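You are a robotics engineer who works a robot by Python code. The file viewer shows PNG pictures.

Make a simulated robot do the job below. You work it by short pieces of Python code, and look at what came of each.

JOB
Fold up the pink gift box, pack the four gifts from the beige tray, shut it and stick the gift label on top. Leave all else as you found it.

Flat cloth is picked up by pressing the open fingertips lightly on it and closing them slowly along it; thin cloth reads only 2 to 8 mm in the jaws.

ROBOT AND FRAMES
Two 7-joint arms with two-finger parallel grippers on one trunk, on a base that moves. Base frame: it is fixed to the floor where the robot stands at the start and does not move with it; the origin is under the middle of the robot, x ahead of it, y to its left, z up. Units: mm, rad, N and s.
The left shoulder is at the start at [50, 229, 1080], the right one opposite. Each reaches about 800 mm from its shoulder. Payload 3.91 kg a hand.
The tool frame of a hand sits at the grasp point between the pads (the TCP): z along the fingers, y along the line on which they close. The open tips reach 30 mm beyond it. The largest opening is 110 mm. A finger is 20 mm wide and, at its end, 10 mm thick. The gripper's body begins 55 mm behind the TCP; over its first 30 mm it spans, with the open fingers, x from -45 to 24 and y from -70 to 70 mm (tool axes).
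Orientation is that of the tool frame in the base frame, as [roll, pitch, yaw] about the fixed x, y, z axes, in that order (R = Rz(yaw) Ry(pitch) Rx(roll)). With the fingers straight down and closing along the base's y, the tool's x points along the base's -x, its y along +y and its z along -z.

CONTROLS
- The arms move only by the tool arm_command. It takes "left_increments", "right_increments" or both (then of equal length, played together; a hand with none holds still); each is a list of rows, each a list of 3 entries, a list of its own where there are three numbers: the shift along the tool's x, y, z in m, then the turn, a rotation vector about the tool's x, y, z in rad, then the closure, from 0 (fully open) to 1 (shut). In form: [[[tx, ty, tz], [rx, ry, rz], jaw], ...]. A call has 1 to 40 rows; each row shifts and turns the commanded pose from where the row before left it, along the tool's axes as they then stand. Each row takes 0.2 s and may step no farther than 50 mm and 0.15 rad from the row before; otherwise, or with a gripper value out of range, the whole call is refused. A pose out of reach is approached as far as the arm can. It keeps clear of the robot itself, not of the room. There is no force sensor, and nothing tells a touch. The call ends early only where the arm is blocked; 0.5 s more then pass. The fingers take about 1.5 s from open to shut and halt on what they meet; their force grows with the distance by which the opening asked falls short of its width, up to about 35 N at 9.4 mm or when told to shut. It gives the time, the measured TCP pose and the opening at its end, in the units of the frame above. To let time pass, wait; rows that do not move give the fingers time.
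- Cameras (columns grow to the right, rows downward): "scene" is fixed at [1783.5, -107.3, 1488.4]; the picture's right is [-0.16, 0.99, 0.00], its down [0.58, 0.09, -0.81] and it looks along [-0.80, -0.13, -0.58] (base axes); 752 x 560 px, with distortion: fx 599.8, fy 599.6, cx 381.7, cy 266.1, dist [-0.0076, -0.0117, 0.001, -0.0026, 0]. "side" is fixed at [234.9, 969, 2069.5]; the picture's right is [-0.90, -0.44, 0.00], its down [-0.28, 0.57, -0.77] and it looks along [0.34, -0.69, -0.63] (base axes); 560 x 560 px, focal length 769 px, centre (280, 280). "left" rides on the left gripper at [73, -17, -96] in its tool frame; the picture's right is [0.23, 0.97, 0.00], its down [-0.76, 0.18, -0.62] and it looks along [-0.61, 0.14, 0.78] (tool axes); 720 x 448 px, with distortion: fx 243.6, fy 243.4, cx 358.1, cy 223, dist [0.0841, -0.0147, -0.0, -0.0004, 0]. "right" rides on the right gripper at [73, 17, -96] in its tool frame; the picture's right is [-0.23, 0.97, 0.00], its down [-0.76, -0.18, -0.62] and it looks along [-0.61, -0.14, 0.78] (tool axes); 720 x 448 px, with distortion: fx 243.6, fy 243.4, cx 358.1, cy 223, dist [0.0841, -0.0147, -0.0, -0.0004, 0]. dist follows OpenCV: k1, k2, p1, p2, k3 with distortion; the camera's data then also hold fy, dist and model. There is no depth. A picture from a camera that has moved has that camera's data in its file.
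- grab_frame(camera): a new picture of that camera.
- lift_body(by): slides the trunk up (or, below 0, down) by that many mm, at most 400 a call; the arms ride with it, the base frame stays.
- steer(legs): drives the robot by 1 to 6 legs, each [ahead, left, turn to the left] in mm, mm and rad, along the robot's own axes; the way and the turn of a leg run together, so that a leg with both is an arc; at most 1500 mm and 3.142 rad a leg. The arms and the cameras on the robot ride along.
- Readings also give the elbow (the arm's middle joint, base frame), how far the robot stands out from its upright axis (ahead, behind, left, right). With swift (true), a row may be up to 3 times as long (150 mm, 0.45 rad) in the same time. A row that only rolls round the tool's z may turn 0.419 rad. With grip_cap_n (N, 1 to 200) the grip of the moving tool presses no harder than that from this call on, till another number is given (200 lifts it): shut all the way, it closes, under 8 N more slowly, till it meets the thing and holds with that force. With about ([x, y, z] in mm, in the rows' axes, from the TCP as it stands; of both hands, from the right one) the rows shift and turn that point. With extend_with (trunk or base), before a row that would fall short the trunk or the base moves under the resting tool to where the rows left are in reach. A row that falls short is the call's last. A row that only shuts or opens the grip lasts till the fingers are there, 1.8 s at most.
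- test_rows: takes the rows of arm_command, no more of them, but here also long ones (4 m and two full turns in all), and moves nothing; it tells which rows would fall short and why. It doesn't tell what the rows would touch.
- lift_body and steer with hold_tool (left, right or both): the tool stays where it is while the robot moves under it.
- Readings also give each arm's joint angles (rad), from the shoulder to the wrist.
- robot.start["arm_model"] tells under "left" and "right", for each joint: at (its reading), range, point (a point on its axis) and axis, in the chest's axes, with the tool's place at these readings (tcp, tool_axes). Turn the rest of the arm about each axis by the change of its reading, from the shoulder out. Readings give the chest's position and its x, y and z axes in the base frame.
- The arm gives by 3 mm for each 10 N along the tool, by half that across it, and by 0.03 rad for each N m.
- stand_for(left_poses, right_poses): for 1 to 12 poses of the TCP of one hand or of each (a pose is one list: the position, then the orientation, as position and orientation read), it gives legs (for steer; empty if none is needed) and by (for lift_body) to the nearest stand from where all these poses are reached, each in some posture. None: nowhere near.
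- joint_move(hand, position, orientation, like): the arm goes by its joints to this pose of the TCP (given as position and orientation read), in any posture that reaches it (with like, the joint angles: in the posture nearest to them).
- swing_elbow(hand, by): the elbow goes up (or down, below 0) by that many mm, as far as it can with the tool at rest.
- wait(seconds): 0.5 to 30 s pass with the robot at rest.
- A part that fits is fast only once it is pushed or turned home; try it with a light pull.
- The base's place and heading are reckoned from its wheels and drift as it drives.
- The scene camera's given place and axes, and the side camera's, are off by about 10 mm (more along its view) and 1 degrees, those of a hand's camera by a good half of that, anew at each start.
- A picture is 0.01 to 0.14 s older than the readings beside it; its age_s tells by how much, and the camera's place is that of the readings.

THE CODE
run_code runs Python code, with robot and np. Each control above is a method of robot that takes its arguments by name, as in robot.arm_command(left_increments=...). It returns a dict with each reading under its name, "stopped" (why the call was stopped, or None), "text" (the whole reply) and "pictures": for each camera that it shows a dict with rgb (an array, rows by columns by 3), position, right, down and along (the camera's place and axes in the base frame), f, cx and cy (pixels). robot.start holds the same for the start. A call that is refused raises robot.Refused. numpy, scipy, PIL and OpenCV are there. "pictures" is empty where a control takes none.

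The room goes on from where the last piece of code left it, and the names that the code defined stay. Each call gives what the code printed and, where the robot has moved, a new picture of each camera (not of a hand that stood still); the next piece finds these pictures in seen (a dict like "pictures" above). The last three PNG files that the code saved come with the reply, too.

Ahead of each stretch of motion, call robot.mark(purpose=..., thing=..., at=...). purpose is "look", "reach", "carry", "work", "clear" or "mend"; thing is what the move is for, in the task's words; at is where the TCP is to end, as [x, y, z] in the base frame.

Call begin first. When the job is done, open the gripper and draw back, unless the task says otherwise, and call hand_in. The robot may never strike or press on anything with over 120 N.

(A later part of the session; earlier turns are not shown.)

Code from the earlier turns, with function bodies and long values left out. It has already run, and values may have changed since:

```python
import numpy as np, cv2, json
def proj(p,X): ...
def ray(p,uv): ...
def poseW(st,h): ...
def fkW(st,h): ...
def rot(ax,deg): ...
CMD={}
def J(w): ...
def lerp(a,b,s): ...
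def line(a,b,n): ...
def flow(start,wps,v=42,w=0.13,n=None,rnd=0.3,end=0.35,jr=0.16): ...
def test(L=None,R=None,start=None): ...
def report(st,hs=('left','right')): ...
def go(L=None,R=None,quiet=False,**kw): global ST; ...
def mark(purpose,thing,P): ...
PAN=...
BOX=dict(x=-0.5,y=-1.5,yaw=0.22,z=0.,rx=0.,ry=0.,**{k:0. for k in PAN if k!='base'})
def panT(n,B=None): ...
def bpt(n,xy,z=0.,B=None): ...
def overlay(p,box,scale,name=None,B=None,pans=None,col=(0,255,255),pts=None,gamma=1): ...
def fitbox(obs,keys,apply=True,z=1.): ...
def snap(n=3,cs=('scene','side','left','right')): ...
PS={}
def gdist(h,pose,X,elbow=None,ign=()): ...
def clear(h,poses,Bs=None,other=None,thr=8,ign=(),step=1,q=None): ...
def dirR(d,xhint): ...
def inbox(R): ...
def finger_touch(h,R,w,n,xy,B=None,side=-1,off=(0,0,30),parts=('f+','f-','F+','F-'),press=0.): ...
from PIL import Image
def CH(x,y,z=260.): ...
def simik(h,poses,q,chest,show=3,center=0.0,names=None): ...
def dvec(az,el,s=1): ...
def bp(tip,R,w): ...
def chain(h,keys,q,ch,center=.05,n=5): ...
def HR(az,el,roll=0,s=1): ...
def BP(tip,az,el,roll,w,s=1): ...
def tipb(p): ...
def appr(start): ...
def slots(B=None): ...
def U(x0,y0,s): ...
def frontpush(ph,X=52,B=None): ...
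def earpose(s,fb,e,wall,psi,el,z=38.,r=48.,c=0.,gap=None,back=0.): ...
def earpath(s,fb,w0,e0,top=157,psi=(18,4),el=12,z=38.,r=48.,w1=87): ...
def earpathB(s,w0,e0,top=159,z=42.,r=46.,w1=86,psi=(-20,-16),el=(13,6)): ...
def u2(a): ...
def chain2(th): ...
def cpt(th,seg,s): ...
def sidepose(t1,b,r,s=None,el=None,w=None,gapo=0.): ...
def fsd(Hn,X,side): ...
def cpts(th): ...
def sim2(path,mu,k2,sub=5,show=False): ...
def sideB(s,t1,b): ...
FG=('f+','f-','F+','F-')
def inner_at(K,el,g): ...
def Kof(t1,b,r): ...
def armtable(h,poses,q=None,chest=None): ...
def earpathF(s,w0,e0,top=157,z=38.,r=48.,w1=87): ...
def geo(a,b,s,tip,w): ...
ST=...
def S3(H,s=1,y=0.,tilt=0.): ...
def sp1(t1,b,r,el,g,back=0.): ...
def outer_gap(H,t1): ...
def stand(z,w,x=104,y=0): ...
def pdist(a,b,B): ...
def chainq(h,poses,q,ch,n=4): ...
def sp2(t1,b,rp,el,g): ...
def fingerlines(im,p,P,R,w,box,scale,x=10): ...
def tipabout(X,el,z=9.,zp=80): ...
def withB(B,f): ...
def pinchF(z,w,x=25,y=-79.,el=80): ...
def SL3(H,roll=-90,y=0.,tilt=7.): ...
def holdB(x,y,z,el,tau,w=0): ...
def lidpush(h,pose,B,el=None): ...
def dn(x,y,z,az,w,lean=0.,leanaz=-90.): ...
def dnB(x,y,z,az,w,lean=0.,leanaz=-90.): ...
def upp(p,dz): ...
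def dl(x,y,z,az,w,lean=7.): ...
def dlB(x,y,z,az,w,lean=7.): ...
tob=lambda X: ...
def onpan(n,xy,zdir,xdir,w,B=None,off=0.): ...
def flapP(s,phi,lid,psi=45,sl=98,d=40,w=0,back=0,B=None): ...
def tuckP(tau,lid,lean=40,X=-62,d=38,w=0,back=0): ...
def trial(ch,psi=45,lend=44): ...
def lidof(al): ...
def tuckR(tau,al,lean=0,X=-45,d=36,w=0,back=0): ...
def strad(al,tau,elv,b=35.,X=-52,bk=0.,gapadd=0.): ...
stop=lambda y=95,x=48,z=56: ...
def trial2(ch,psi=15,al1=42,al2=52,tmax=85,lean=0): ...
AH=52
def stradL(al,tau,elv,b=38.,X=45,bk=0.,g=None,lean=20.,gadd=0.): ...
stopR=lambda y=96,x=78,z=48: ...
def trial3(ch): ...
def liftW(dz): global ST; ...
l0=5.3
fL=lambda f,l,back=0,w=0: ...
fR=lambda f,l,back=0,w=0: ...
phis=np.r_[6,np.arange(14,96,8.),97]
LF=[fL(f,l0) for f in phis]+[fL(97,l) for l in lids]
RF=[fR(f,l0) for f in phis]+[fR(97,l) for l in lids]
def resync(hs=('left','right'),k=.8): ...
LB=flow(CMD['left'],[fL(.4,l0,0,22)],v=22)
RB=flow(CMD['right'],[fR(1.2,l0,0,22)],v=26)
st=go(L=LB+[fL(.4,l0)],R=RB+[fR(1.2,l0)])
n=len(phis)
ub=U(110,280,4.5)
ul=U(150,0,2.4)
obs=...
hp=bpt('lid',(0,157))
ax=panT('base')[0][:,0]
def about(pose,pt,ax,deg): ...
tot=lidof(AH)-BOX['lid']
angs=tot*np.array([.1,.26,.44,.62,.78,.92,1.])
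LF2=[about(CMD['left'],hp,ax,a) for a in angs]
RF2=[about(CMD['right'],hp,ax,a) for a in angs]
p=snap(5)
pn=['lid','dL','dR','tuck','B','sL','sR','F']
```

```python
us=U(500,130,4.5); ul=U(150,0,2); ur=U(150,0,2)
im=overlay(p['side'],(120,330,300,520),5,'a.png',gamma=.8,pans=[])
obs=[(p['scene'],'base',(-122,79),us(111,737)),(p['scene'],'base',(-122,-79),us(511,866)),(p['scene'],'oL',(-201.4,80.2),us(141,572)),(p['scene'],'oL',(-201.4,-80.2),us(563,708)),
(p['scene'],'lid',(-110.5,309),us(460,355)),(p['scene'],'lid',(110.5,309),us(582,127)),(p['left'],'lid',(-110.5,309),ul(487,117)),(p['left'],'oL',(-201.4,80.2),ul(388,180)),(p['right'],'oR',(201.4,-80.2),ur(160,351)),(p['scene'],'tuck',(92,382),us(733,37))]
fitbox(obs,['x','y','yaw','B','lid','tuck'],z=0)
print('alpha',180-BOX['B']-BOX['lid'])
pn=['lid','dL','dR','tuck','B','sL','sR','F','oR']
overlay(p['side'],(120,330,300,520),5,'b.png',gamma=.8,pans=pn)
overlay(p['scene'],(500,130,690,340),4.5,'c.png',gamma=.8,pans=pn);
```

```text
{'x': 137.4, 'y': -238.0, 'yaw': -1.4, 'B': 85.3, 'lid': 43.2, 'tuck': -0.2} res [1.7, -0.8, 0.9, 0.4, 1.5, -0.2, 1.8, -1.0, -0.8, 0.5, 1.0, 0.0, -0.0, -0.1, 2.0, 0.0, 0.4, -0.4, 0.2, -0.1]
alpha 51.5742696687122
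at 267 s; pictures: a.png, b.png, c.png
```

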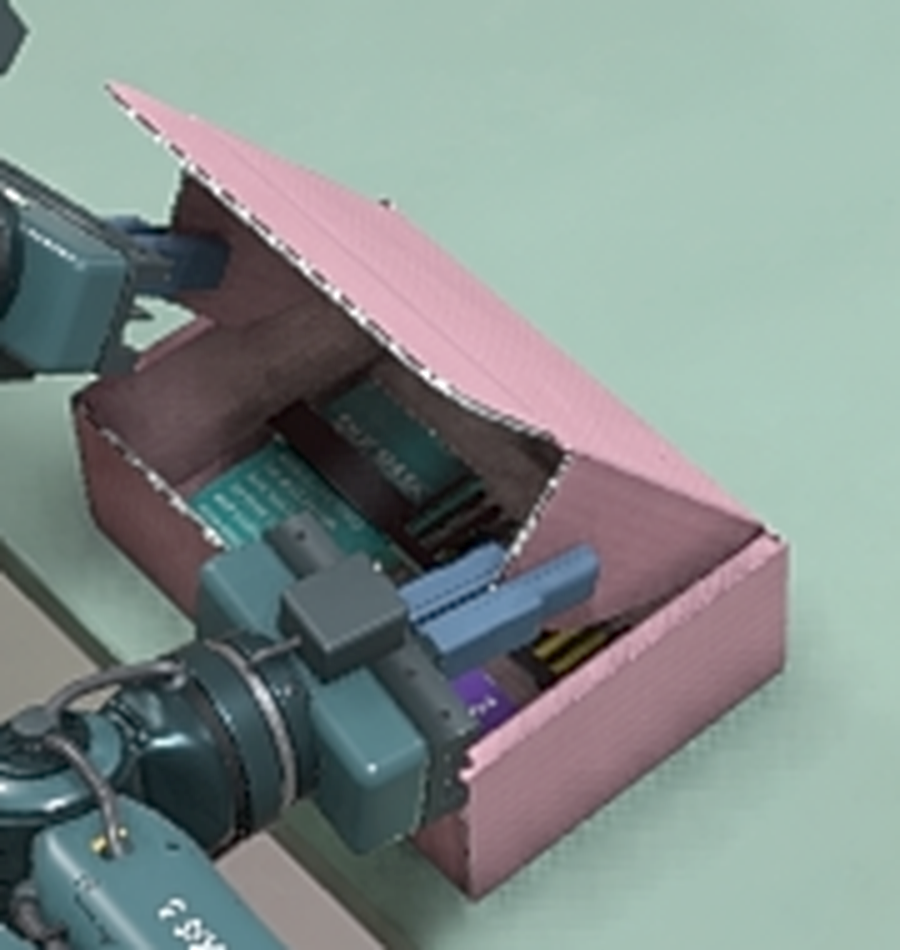

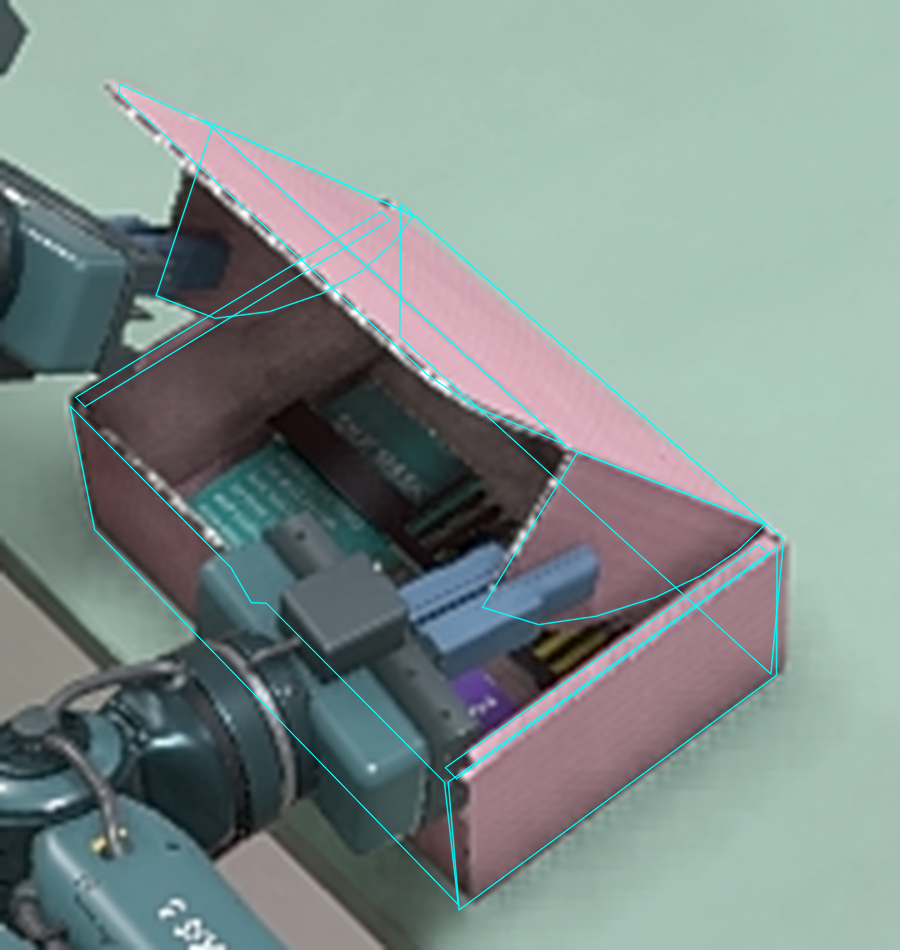

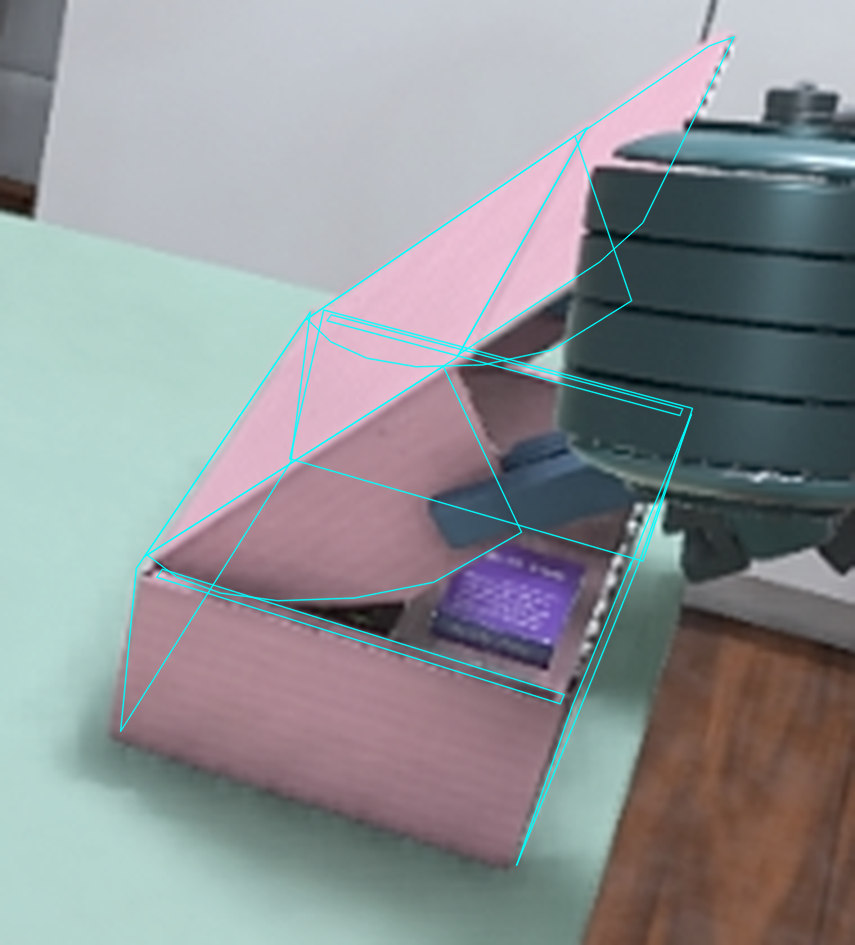

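```python
ub=U(120,330,5)
obs2=[(p['side'],'oR',(200,-80.2),ub(466,773)),(p['side'],'base',(122,-79),ub(474,899)),(p['side'],'oR',(200,80.2),ub(785,542)),(p['side'],'base',(122,79),ub(782,668)),(p['side'],'oL',(-200,-80.2),ub(75,402)),(p['side'],'base',(-122,-79),ub(97,522)),
(p['side'],'lid',(110.5,309),ub(565,446)),(p['side'],'lid',(-110.5,309),ub(193,118)),(p['side'],'lid',(110.5,157),ub(765,526))]
BOX.update(F=89)
fitbox(obs+obs2,['x','y','yaw','B','lid','tuck','rx'],z=0,apply=False)
fitbox(obs+obs2,['x','y','yaw','B','lid','tuck'],z=0)
print('alpha',180-BOX['B']-BOX['lid'])
a=overlay(p['side'],(120,330,300,520),5,'b.png',gamma=.8,pans=pn)
overlay(p['scene'],(500,130,690,340),4.5,'c.png',gamma=.8,pans=pn)
for h,n in(('left','dL'),('right','dR')):
    R,t=panT(n); P,Rh=poseW(ST,h); print(h,(R.T@(P+30*Rh[:,2]-t)).round(1),(R.T@Rh[:,1]).round(3))
```

```text
{'x': 137.5, 'y': -236.6, 'yaw': -0.9, 'B': 87.3, 'lid': 40.8, 'tuck': 1.2, 'rx': -0.2} res [1.3, -0.5, 0.8, 0.0, 1.0, -0.0, 1.5, -1.5, -0.1, 0.2, 0.7, -0.5, 0.7, 0.3, 1.4, -0.7, 4.5, -2.6, 0.3, -0.2, -2.2, 1.5, -1.4, 1.1, -0.9, 0.5, -1.0, 1.0, -1.0, -0.2, -0.8, 0.9, 1.2, -0.1, 1.7, 0.3, 0.0, -0.4]
{'x': 137.4, 'y': -236.5, 'yaw': -0.9, 'B': 87.0, 'lid': 41.0, 'tuck': 1.0} res [1.3, -0.7, 0.7, 0.1, 1.1, -0.1, 1.6, -1.3, -0.1, 0.2, 0.7, -0.5, 0.6, 0.3, 1.5, -0.8, 3.4, -3.3, 0.3, -0.3, -2.3, 1.7, -1.4, 1.2, -1.0, 0.5, -1.0, 0.9, -1.1, -0.0, -0.7, 0.9, 1.1, -0.1, 1.7, 0.3, 0.1, -0.5]
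alpha 51.968488576542555
left [-156.9  261.6    1.9] [ 0. -0.  1.]
right [148.4 250.8  -3.7] [ 0. -0.  1.]
at 267 s; pictures: b.png, c.png
```

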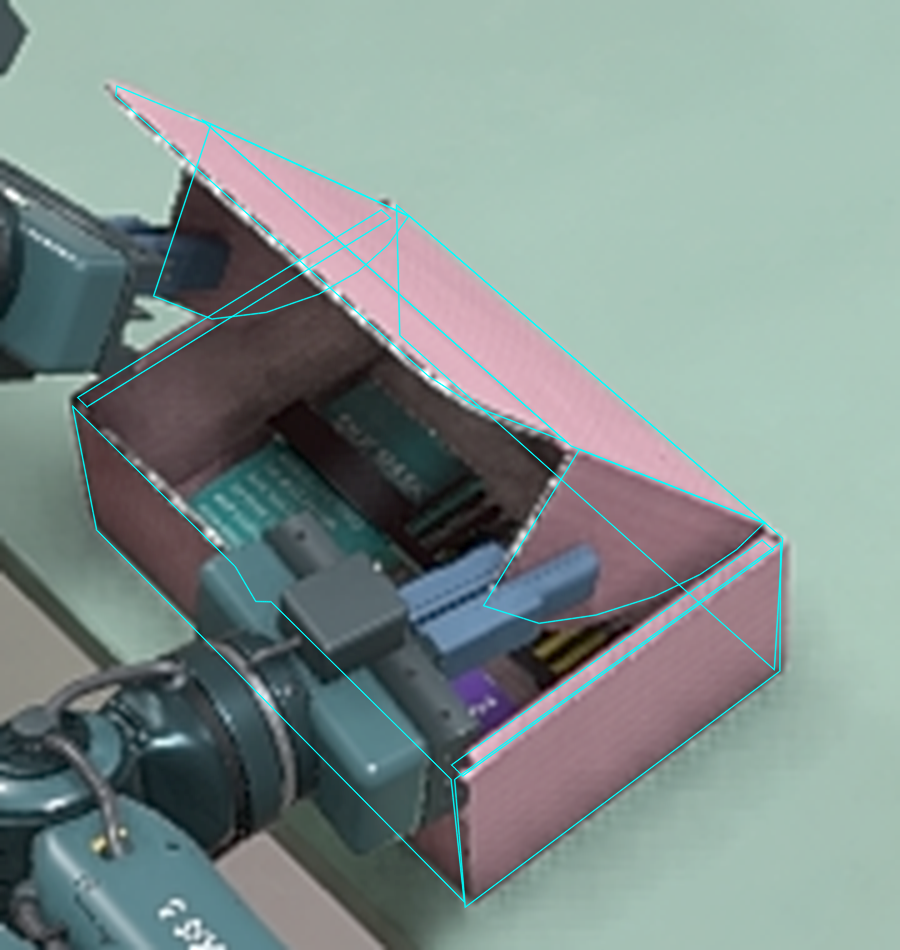

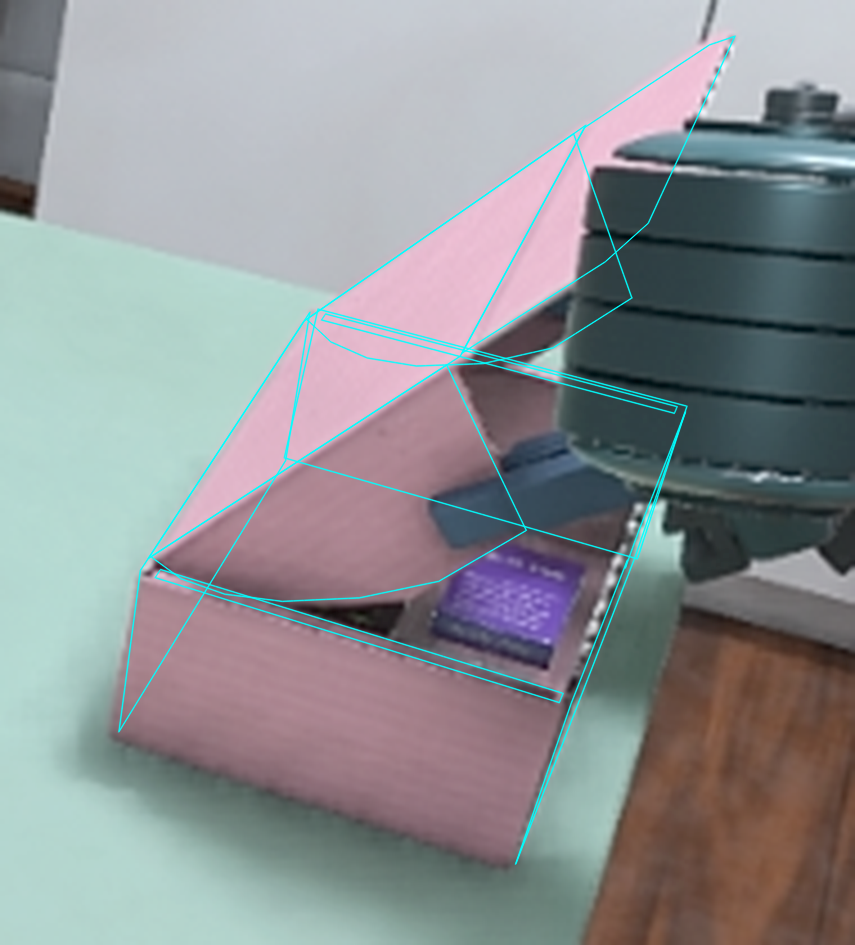

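```python
BOX.update(x=139.5,y=-235.4,yaw=-0.6,B=88.3,lid=39.7,tuck=1)
def crease(n):
    s=1 if n=='dR' else -1; a=bpt('lid',(s*110.5,157)); b=bpt('lid',(s*110.5,309)); return a,-s*(b-a)/np.linalg.norm(b-a)
eL=about(CMD['left'],*crease('dL'),-8.5); eR=about(CMD['right'],*crease('dR'),-8.5)
B88=dict(BOX,dL=88.5,dR=88.5)
for h,n,e in(('left','dL',eL),('right','dR',eR)):
    R,t=panT(n,B88); print(h,(R.T@(e[0]+30*e[1][:,2]-t)).round(1),(R.T@e[1][:,1]).round(3))
clear('right',[eR]*6,[dict(B88,tuck=t) for t in(60,70,80,85,90,95)],thr=14,ign={'dR':FG})
def Rpush(elv,lean=20.):
    e=np.radians(elv); up_=np.array([0,-np.cos(e),np.sin(e)]); l=np.array([0,np.sin(e),np.cos(e)])
    return panT('base')[0]@rot(l,-lean)@dirR(-up_,(1,0,0))
def pushT(tau,al,elv,w,b=42,X=45,press=0.,lean=20.):
    return finger_touch('left',Rpush(elv,lean),w,'tuck',(X,309+b),dict(BOX,lid=lidof(al),tuck=tau),off=(-10,w/2+1.2,30),parts=('f+','F+'),press=press)
def reargap(pose,tau,al):
    R,t=panT('lid',dict(BOX,lid=lidof(al),tuck=tau)); return round(gdist('left',pose,PS['lid']@R.T+t)[0]-1.1,1)
al=52
ts=[1,14,28,42,55,67,78,86]
TP=[pushT(t,al,np.interp(t,[0,86],[96,82]),np.interp(t,[0,86],[30,52])) for t in ts]
print([reargap(q_,t,al) for q_,t in zip(TP,ts)],[tipb(q_).round().tolist() for q_ in TP])
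oL_=[eL[0],eL[1],J(18)]; bk=[eL[0]-42*eL[1][:,2],eL[1],J(20)]
pre=pushT(1,al,96,30,press=-16)
m1=geo(bk,pre,.35,(-135,-62,245),24); m2=geo(bk,pre,.75,(-70,-28,292),28)
LA=[oL_]+flow(oL_,[bk,m1,m2,pre],v=42,w=.14)
print(len(LA))
q_=clear('left',LA,[B88]*len(LA),other=[eR],thr=8); clear('left',TP,[dict(B88,tuck=t) for t in ts],other=[eR],thr=6,q=q_,ign={'tuck':('f+',)})
test(L=[lerp(CMD['left'],eL,.5),eL]+LA+TP)
```

```text
left [-157.4  259.9    0.8] [0. 0. 1.]
right [150.6 249.2  -0.7] [ 0. -0.  1.]
right clearance: 2: tuck/rail:12; 3: tuck/F+:12; 4: tuck/F+:8; 5: tuck/F+:4 | q [0.8, 1.04, -1.75, 2.25, -0.82, -1.36, 1.88] [ 526. -518.  272.]
[np.float64(35.4), np.float64(28.2), np.float64(19.7), np.float64(9.9), np.float64(3.2), np.float64(2.6), np.float64(3.6), np.float64(4.9)] [[54.0, -16.0, 237.0], [54.0, -23.0, 231.0], [54.0, -29.0, 222.0], [54.0, -32.0, 212.0], [54.0, -31.0, 201.0], [54.0, -29.0, 193.0], [54.0, -25.0, 187.0], [54.0, -21.0, 182.0]]
16
left clearance: 7: tuck/f+:7 | q [1.76, -0.04, -1.66, 1.19, -1.13, 1.27, -0.38] [-157. -338.  454.]
left clearance: 4: lid/f-:3 tuck/f-:4; 5: lid/f-:3; 6: lid/f-:4; 7: lid/f-:5 | q [1.78, -0.0, -1.83, 1.52, -1.45, 0.97, -0.1] [-170. -337.  456.]
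TEST 26 rows: every row is in reach
at 267 s; pictures: scene, side
```

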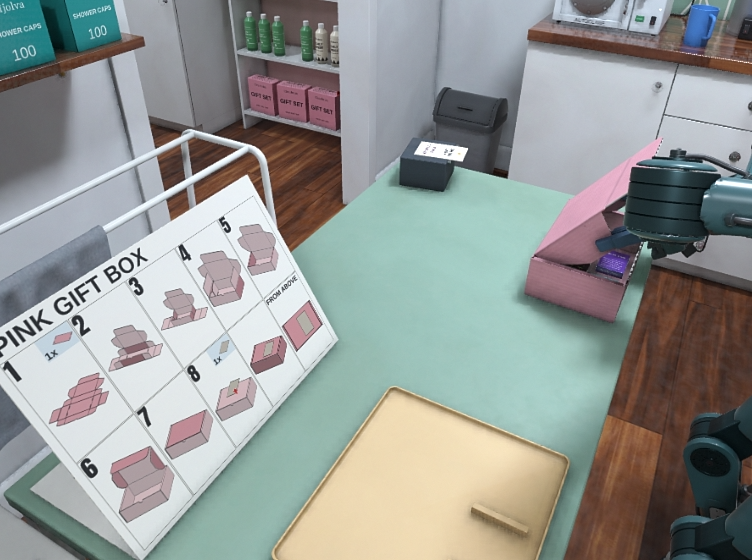

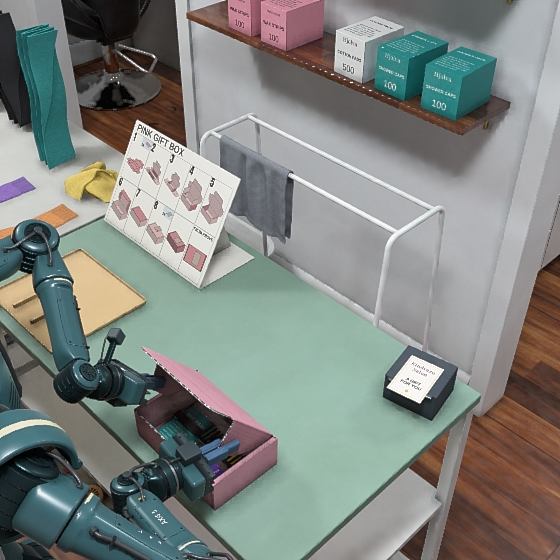

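```python
pre=pushT(1,al,96,36,press=-14)
m1=geo(bk,pre,.35,(-138,-64,248),24); m2=geo(bk,pre,.75,(-66,-26,296),30)
LA=[oL_]+flow(oL_,[bk,m1,m2,pre],v=42,w=.14)
dense=[q_ for a,b in zip(LA[:-1],LA[1:]) for q_ in line(a,b,2)]
clear('left',dense,[B88]*len(dense),other=[eR],thr=7)
mark('reach','tuck flap of the pink gift box',pre[0])
go(L=[lerp(CMD['left'],eL,.55),eL]+LA,R=[lerp(CMD['right'],eR,.55),eR])
BOX.update(dL=88,dR=88.5)
p=snap(5)
overlay(p['side'],(120,330,300,520),5,'a.png',gamma=.8,pans=pn)
overlay(p['scene'],(500,100,700,340),4,'b.png',gamma=.8,pans=pn)
overlay(p['left'],(100,0,670,320),2,'c.png',gamma=.8,pans=pn);
```

```text
left clearance: ok | q [1.74, -0.04, -1.63, 1.19, -1.16, 1.28, -0.37] [-156. -337.  448.]
NOTE [] {"left joints allow a turn about the tool's z of": [2.618, -3.84], "right joints allow a turn about the tool's z of": [1.222, -5.236]}
left tcp [ 182.  -236.   273.9] err [-1.7 -1.  -0.5] fk-err [-0.3 -1.4 -0.2] rot [ 0.3 -0.1  0.2] w 35.5 q [1.77, -0.04, -1.67, 1.2, -1.13, 1.25, -0.37] elb [-158. -339.  456.]
right tcp [ 250.8 -273.4  132.1] err [-1.3 -0.1  1.6] fk-err [-0.6 -1.5  0.9] rot [0.3 0.1 0. ] w 2.2 q [0.79, 1.04, -1.74, 2.25, -0.83, -1.37, 1.87] elb [ 525. -519.  271.]
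t 272.0 chest [  40.1 -690.6  395.8] stopped None
at 272 s; pictures: scene, right, left, side, a.png, b.png, c.png
```

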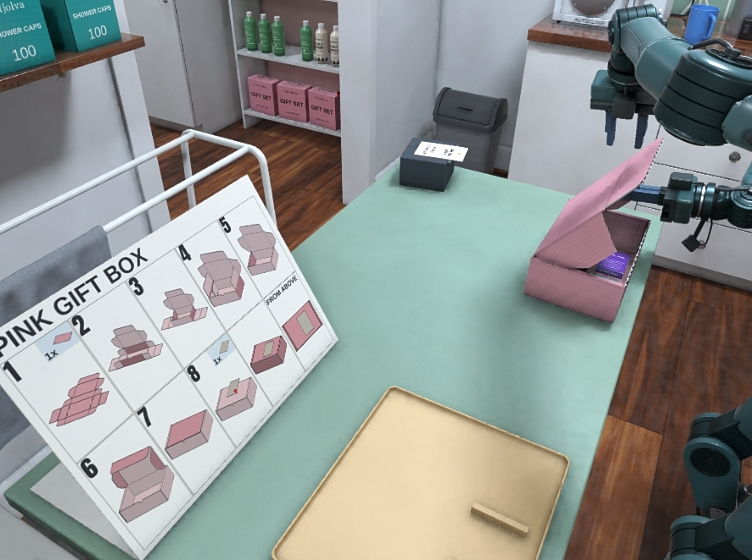

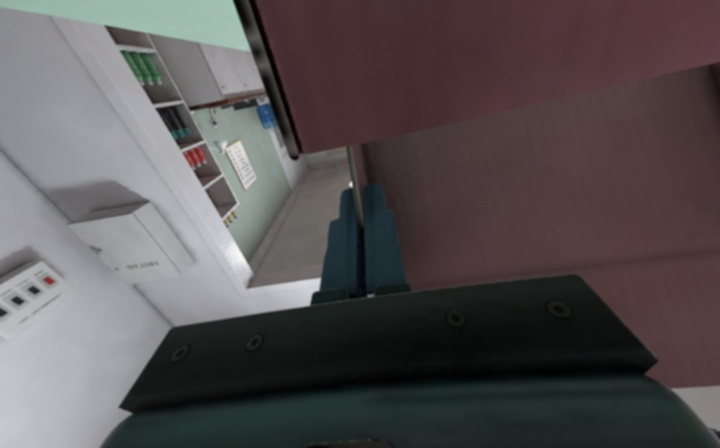

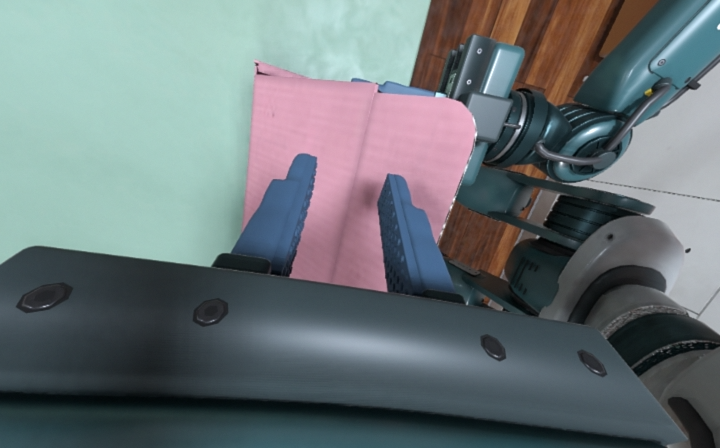

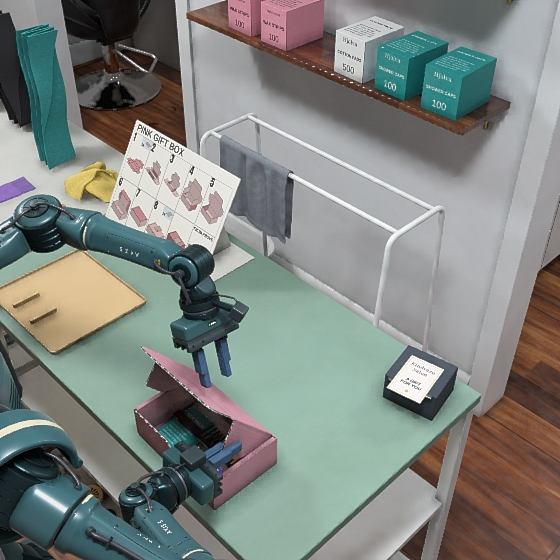

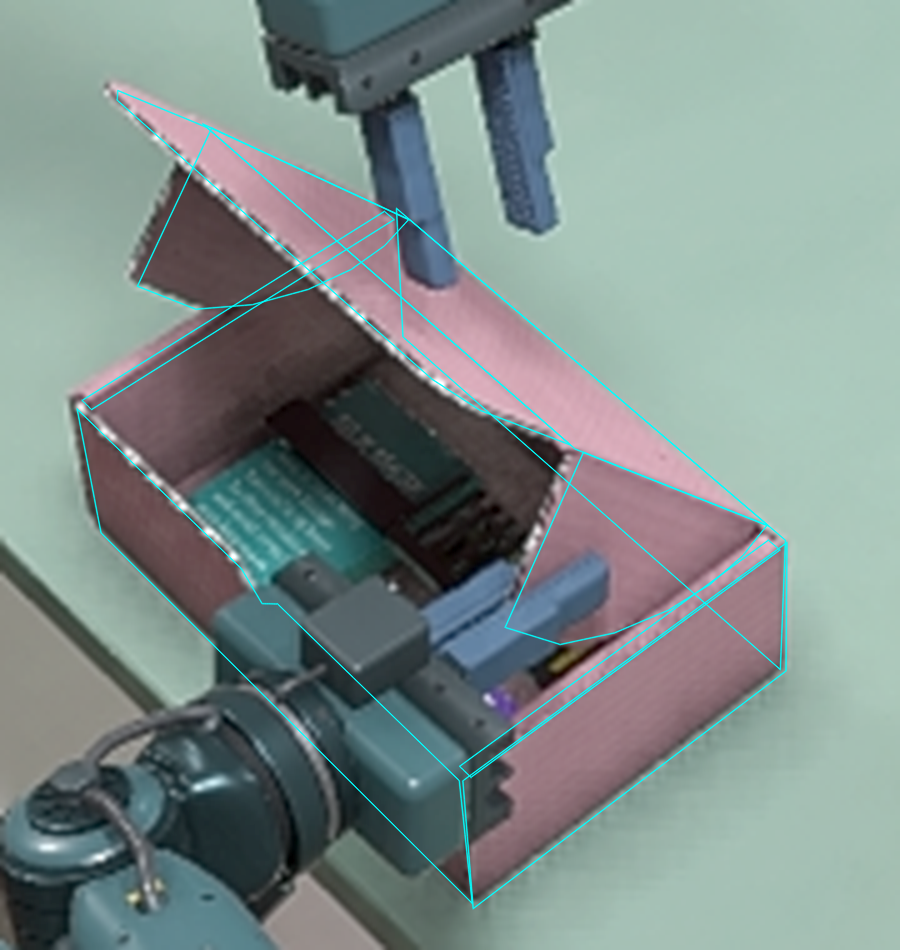

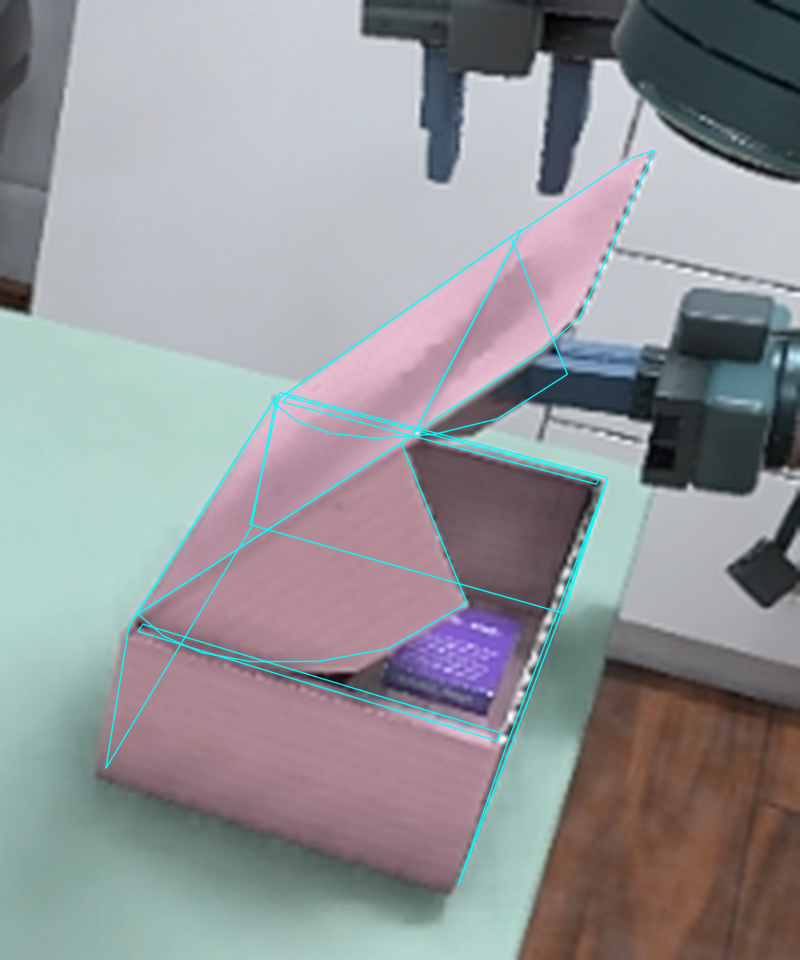

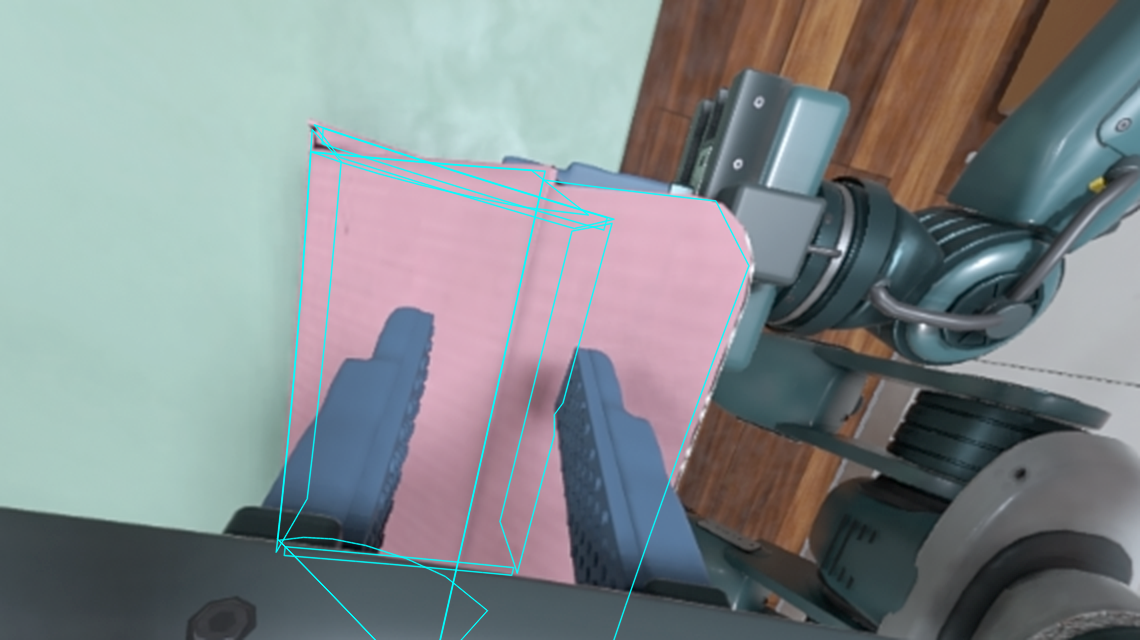

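```python
p=snap(10)
def onpanel(pc,uv,n,z=0.,B=None):
    R,t=panT(n,B); o,v=ray(pc,uv); o=R.T@(o-t); v=R.T@v; return (o+v*(z-o[2])/v[2])[:2]
def rect(pc,n,xr,yr,s,z,gamma=.8,B=None):
    R,t=panT(n,B); xs=np.arange(xr[0],xr[1],1/s); ys=np.arange(yr[1],yr[0],-1/s); X,Y=np.meshgrid(xs,ys)
    uv=proj(pc,np.c_[X.ravel(),Y.ravel(),np.full(X.size,z)]@R.T+t).reshape(*X.shape,2).astype(np.float32)
    im=cv2.remap(pc['rgb'],uv[...,0],uv[...,1],cv2.INTER_CUBIC); im=(255*(im/255.)**gamma).astype(np.uint8).copy()
    for y in range(int(np.ceil(yr[0]/10)*10),int(yr[1]),10):
        r=int((yr[1]-y)*s); cv2.line(im,(0,r),(25,r),(0,0,255),1); cv2.putText(im,str(y),(28,r+4),0,.35,(0,0,255),1)
    for x in range(int(np.ceil(xr[0]/10)*10),int(xr[1]),10):
        c=int((x-xr[0])*s); cv2.line(im,(c,0),(c,15),(0,0,255),1); cv2.putText(im,str(x),(c-10,26),0,.3,(0,0,255),1)
    return im
a=rect(p['left'],'lid',(20,130),(145,395),4,-1.1,1.5); b=rect(p['right'],'lid',(20,130),(145,395),4,1.1,.5); c=rect(p['side'],'lid',(20,130),(145,395),4,-1.1,1.5)
Image.fromarray(np.hstack([a,b,c])).save('a.png')
```

```text
at 272 s; pictures: a.png
```

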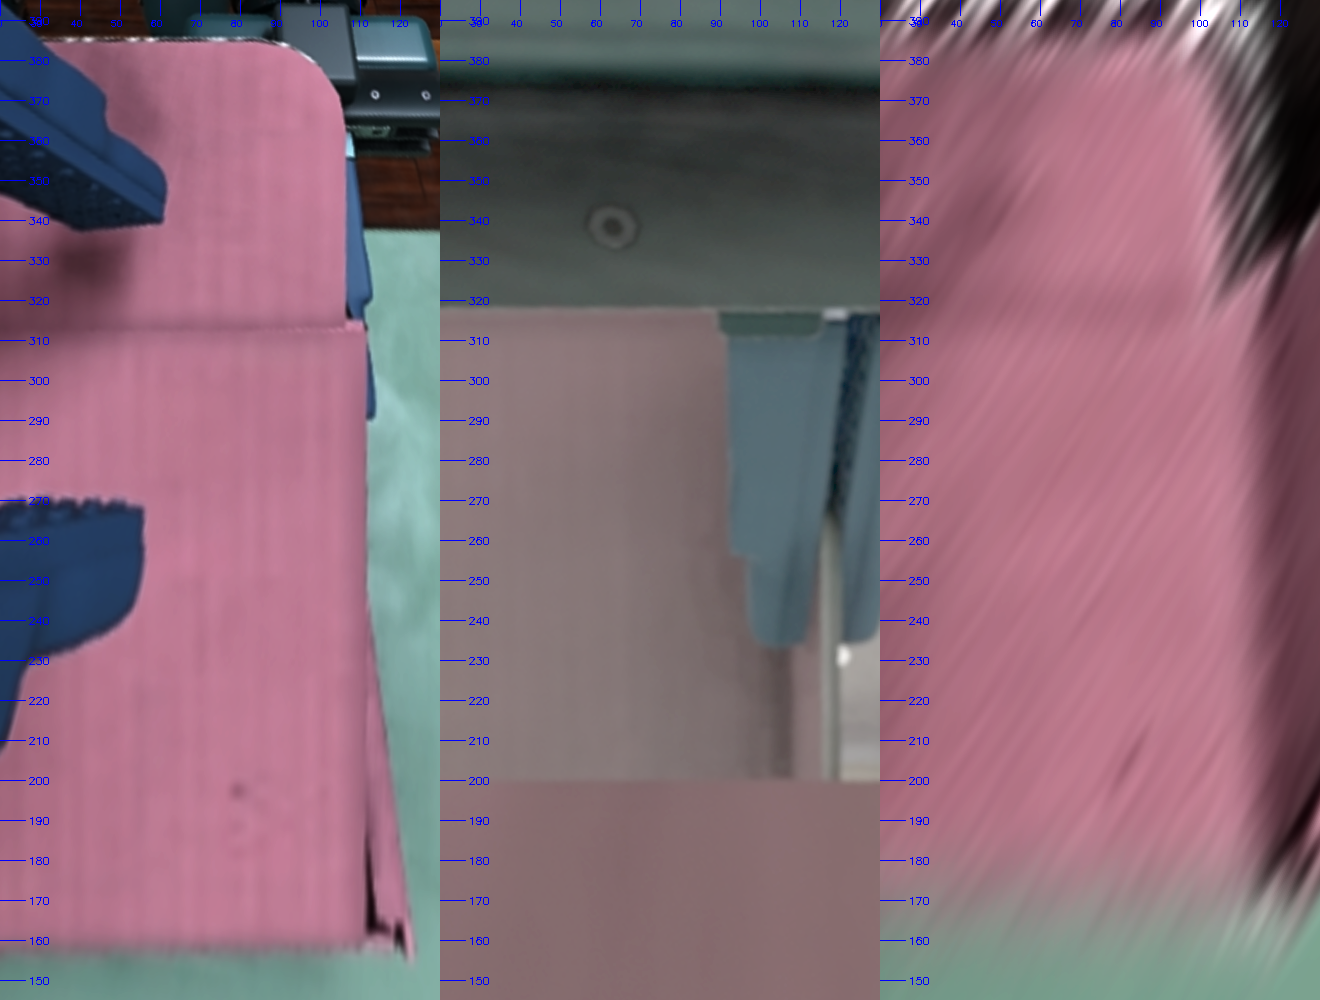

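```python
TC=312.5
PAN['lid']=('B',(0,157.),(1,0),[(-110.5,157.),(-110.5,TC),(110.5,TC),(110.5,157.)])
PAN['tuck']=('lid',(0,TC),(1,0),[(-106.8,TC),(-106,368),(-101,379),(-90,384.3),(90,384.3),(101,379),(106,368),(106.8,TC)])
def samp(n,st=3.):
    poly=np.array(PAN[n][3],float); lo,hi=poly.min(0),poly.max(0)
    g_=np.array([(a,b) for a in np.arange(lo[0],hi[0],st) for b in np.arange(lo[1],hi[1],st)]); g_=g_[[cv2.pointPolygonTest(poly.astype(np.float32),(float(a),float(b)),False)>=0 for a,b in g_]]
    e_=np.vstack([np.linspace(a,b,max(2,int(np.linalg.norm(b-a)/2))) for a,b in zip(poly,np.roll(poly,-1,0))]); X=np.vstack([g_,e_]); return np.c_[X,np.zeros(len(X))]
print(PS['lid'].shape)
for n in('lid','tuck'): PS[n]=samp(n)
def pushT(tau,al,elv,w,b=42,X=45,press=0.,lean=20.):
    return finger_touch('left',Rpush(elv,lean),w,'tuck',(X,TC+b),dict(BOX,lid=lidof(al),tuck=tau),off=(-10,w/2+1.2,30),parts=('f+','F+'),press=press)
ts=[1,12,25,38,51,63,74,82,86]
TP=[pushT(t,al,np.interp(t,[0,86],[96,82]),np.interp(t,[0,60,86],[38,52,58])) for t in ts]
print([reargap(q_,t,al) for q_,t in zip(TP,ts)])
clear('right',[eR]*3,[dict(tuck=t) for t in(80,86,92)],thr=14,ign={'dR':FG})
mark('work','tuck flap of the pink gift box',TP[-1][0])
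go(L=[lerp(CMD['left'],TP[0],.7)]+TP); report(ST,['right'])
BOX['tuck']=86
p=snap(5)
overlay(p['side'],(120,330,300,520),5,'a.png',gamma=.8,pans=pn)
overlay(p['scene'],(500,100,700,340),4,'b.png',gamma=.8,pans=pn)
overlay(p['left'],(100,0,670,320),2,'c.png',gamma=.8,pans=pn);
```

```text
(1146, 3)
[np.float64(38.1), np.float64(31.7), np.float64(23.8), np.float64(15.4), np.float64(9.8), np.float64(7.9), np.float64(7.8), np.float64(8.6), np.float64(9.4)]
right clearance: 0: tuck/rail:12; 1: tuck/rail:14; 2: tuck/F+:10 | q [0.79, 1.04, -1.74, 2.25, -0.82, -1.36, 1.87] [ 526. -519.  271.]
NOTE [] {"left joints allow a turn about the tool's z of": [2.793, -3.665]}
left tcp [ 184.1 -261.   213.2] err [ 0.7 -0.8 -0.9] fk-err [ 0.1 -0.9 -0.4] rot [-0.1 -0.4  0.1] w 58.5 q [1.79, 0.0, -1.83, 1.52, -1.44, 0.96, -0.1] elb [-171. -334.  458.]
t 275.0 chest [  40.  -690.8  395.8] stopped None
right tcp [ 251.7 -273.   131.8] err [-0.4  0.4  1.3] fk-err [ 0.9 -0.7 -0.9] rot [ 0.3 -0.  -0. ] w 2.2 q [0.79, 1.04, -1.74, 2.24, -0.83, -1.36, 1.87] elb [ 525. -519.  271.]
t 275.0 chest [  40.  -690.8  395.8] stopped None
at 275 s; pictures: scene, left, side, a.png, b.png, c.png
```

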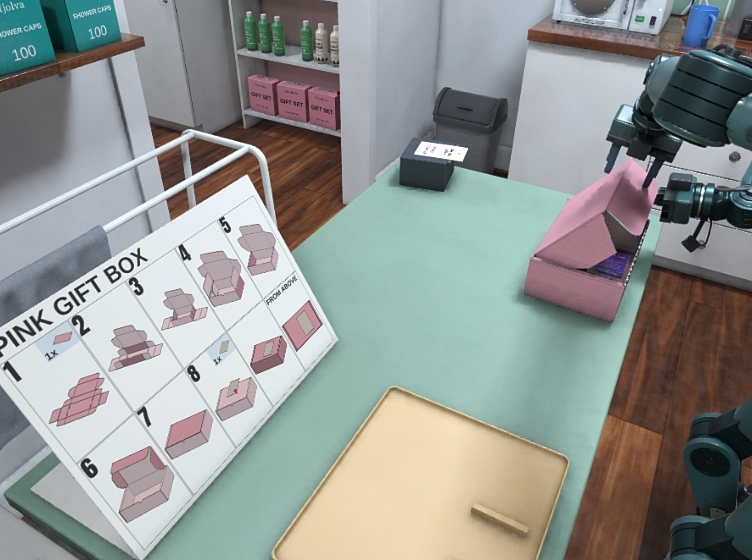

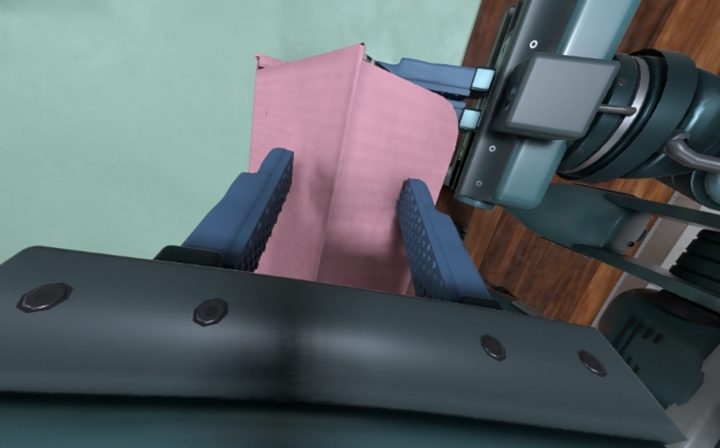

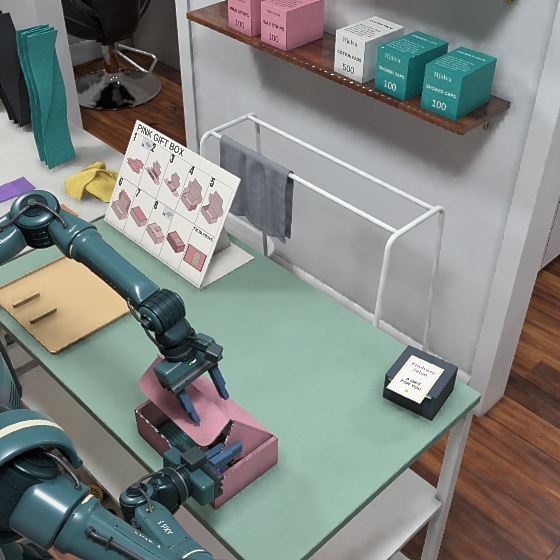

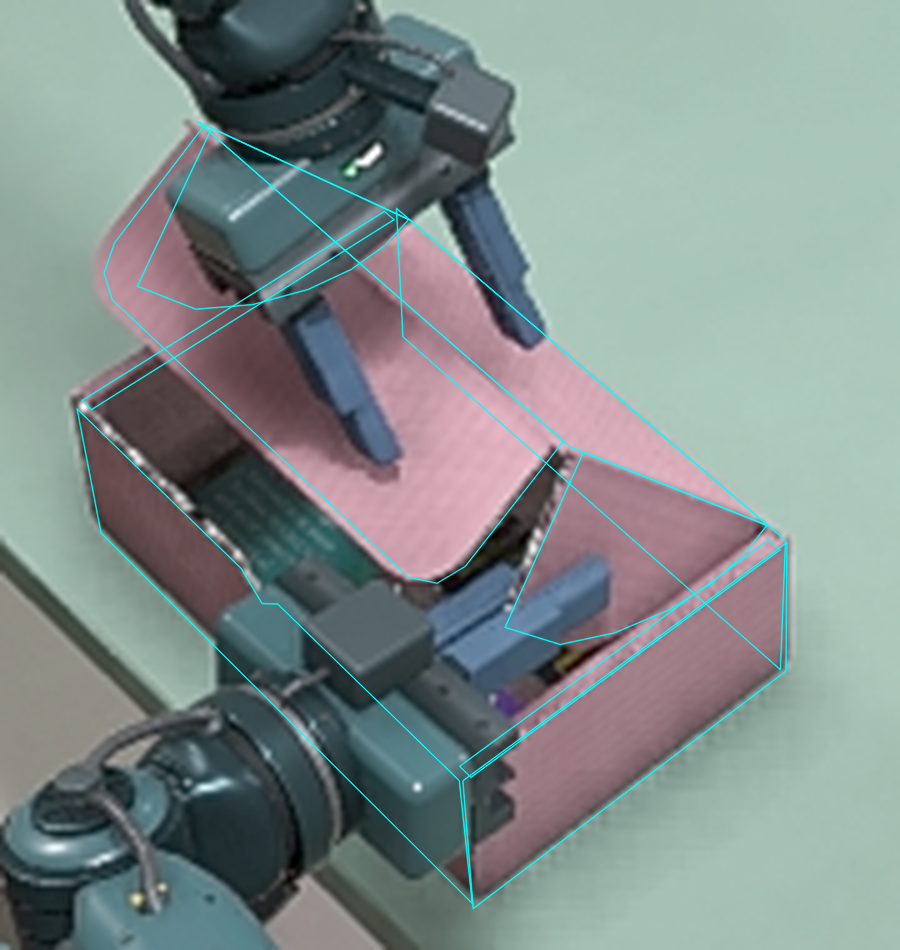

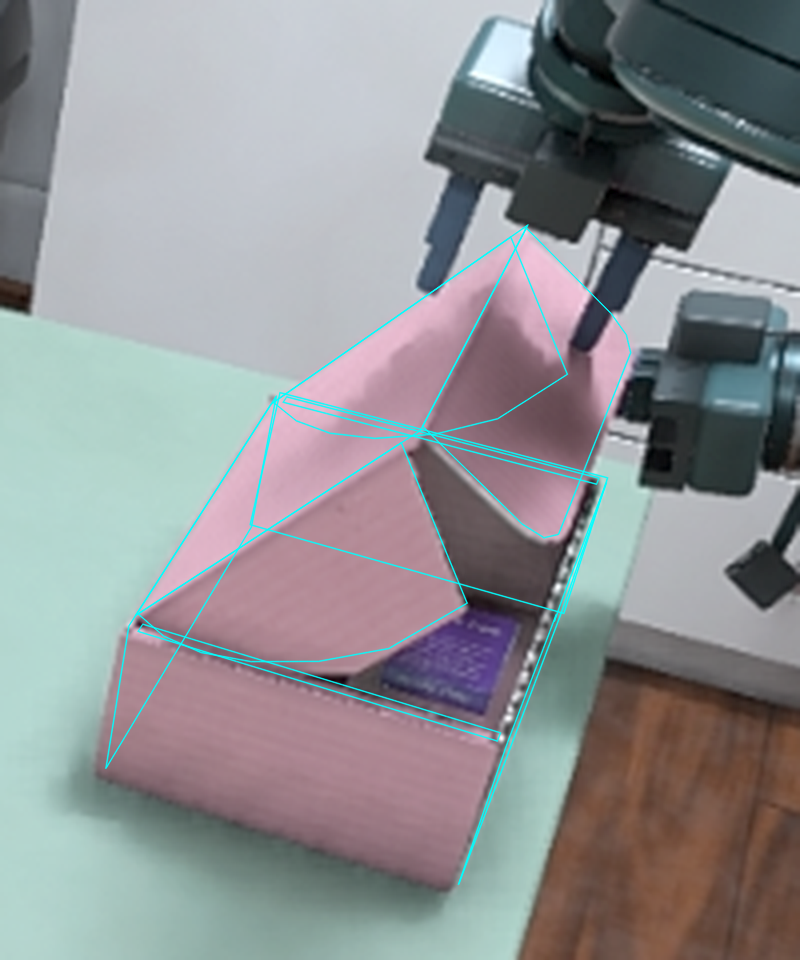

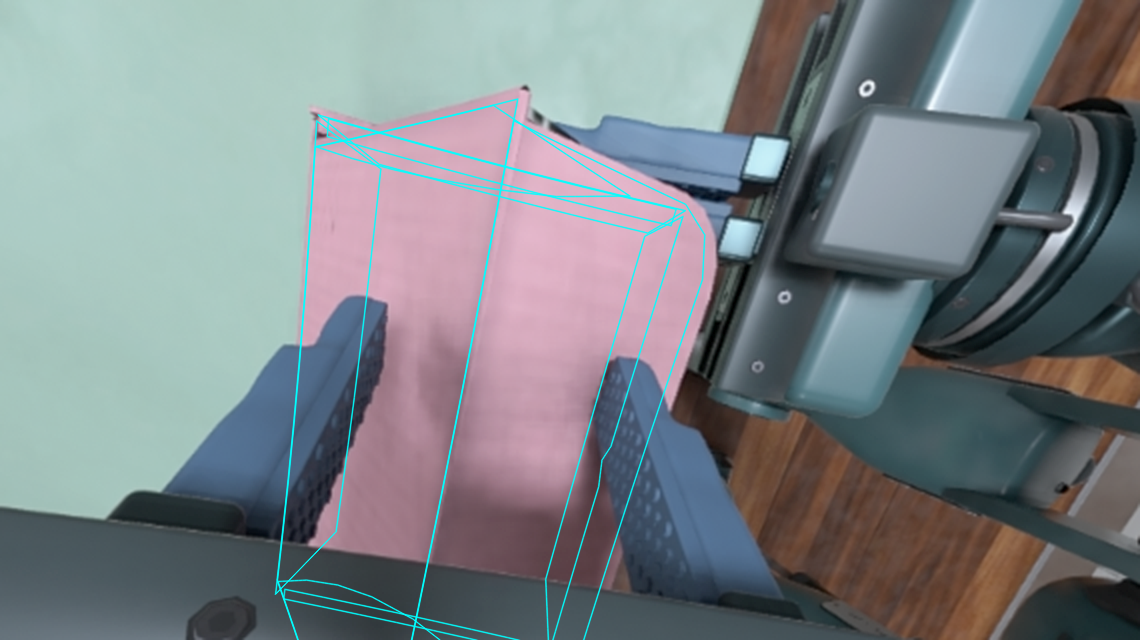

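```python
def holdW(z,x=127.,y=-44.,el=28.,w=0):
    a,e=np.radians(100),np.radians(el); d=np.array([np.cos(a)*np.cos(e),np.sin(a)*np.cos(e),-np.sin(e)])
    return bp((x,y,z),dirR(d,(0,0,-1)),w)
ease=[pushT(t,al,e,w) for t,e,w in[(74,84,55),(60,86,52)]]
oR_=[eR[0],eR[1],J(15)]; bkR=[eR[0]-44*eR[1][:,2],eR[1],J(16)]
RA=[eR,oR_]+flow(oR_,[bkR,holdW(112,x=128,y=-52,el=22,w=3),holdW(94)],v=24,w=.12)+[holdW(88),holdW(84)]
print([tipb(r).round().tolist() for r in RA])
q_=clear('right',RA,[dict(tuck=60,dR=87)]*len(RA),other=[ease[-1]],thr=7); test(R=RA)
fin=[(52,60,86),(51,76,83),(49,92,78),(45,104,73),(39,109,70),(32,109,68),(25,108,66),(19,106,66)]
FP=[pushT(t,a,e,w,b=b) for (a,t,e),w,b in zip(fin,[52,53,53,53,54,56,60,66],[42,42,41,40,39,38,36,34])]
print([reargap(q,t,a) for q,(a,t,e) in zip(FP,fin)])
Bf=[dict(lid=lidof(a),tuck=t,dR=88) for a,t,e in fin]
clear('left',FP,Bf,other=[RA[-1]],thr=6,ign={'tuck':('f+',)}); clear('right',[RA[-1]]*len(Bf),Bf,thr=7,q=q_,ign={'sR':FG,'oR':FG,'iR':FG,'eFR':FG})
print([tob(bpt('tuck',(0,384.3),0,dict(BOX,**b)))[1:].round().tolist() for b in Bf])
```

```text
[[112.0, -7.0, 126.0], [112.0, -7.0, 126.0], [113.0, -19.0, 128.0], [113.0, -41.0, 130.0], [116.0, -51.0, 127.0], [122.0, -51.0, 120.0], [127.0, -52.0, 112.0], [127.0, -47.0, 101.0], [127.0, -44.0, 94.0], [127.0, -44.0, 88.0], [127.0, -44.0, 84.0]]
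right clearance: 0: dR/F-:-1; 1: dR/F-:7; 2: dR/F-:7; 4: dR/f+:5; 5: dR/f+:1; 6: dR/f+:6; 8: oR/f+:5 sR/f+:6 iR/f+:6; 9: oR/f+:-1 sR/f+:0 iR/f+:1 eFR/f+:4; 10: oR/f+:-3 sR/f+:-2 iR/f+:0 eFR/f+:0 | q [0.88, 1.25, -1.79, 2.36, -0.48, -1.03, 1.77] [ 557. -553.  318.]
TEST 11 rows: every row is in reach
[np.float64(8.2), np.float64(5.4), np.float64(6.4), np.float64(8.8), np.float64(10.1), np.float64(9.9), np.float64(11.4), np.float64(12.6)]
left clearance: 1: lid/f-:6 | q [1.79, -0.1, -2.07, 1.72, -2.03, 0.81, 0.45] [-141. -340.  453.]
right clearance: 3: dR/f+:6; 4: dR/f+:2; 5: tuck/F+:7 dR/f+:2; 6: tuck/F+:7 dR/f+:3; 7: tuck/F+:7 dR/f+:3 | q [0.88, 1.25, -1.79, 2.36, -0.48, -1.03, 1.77] [ 557. -553.  318.]
[[-83.0, 191.0], [-79.0, 168.0], [-71.0, 146.0], [-63.0, 126.0], [-62.0, 108.0], [-65.0, 90.0], [-66.0, 72.0], [-67.0, 57.0]]
at 275 s; pictures: scene, side
```

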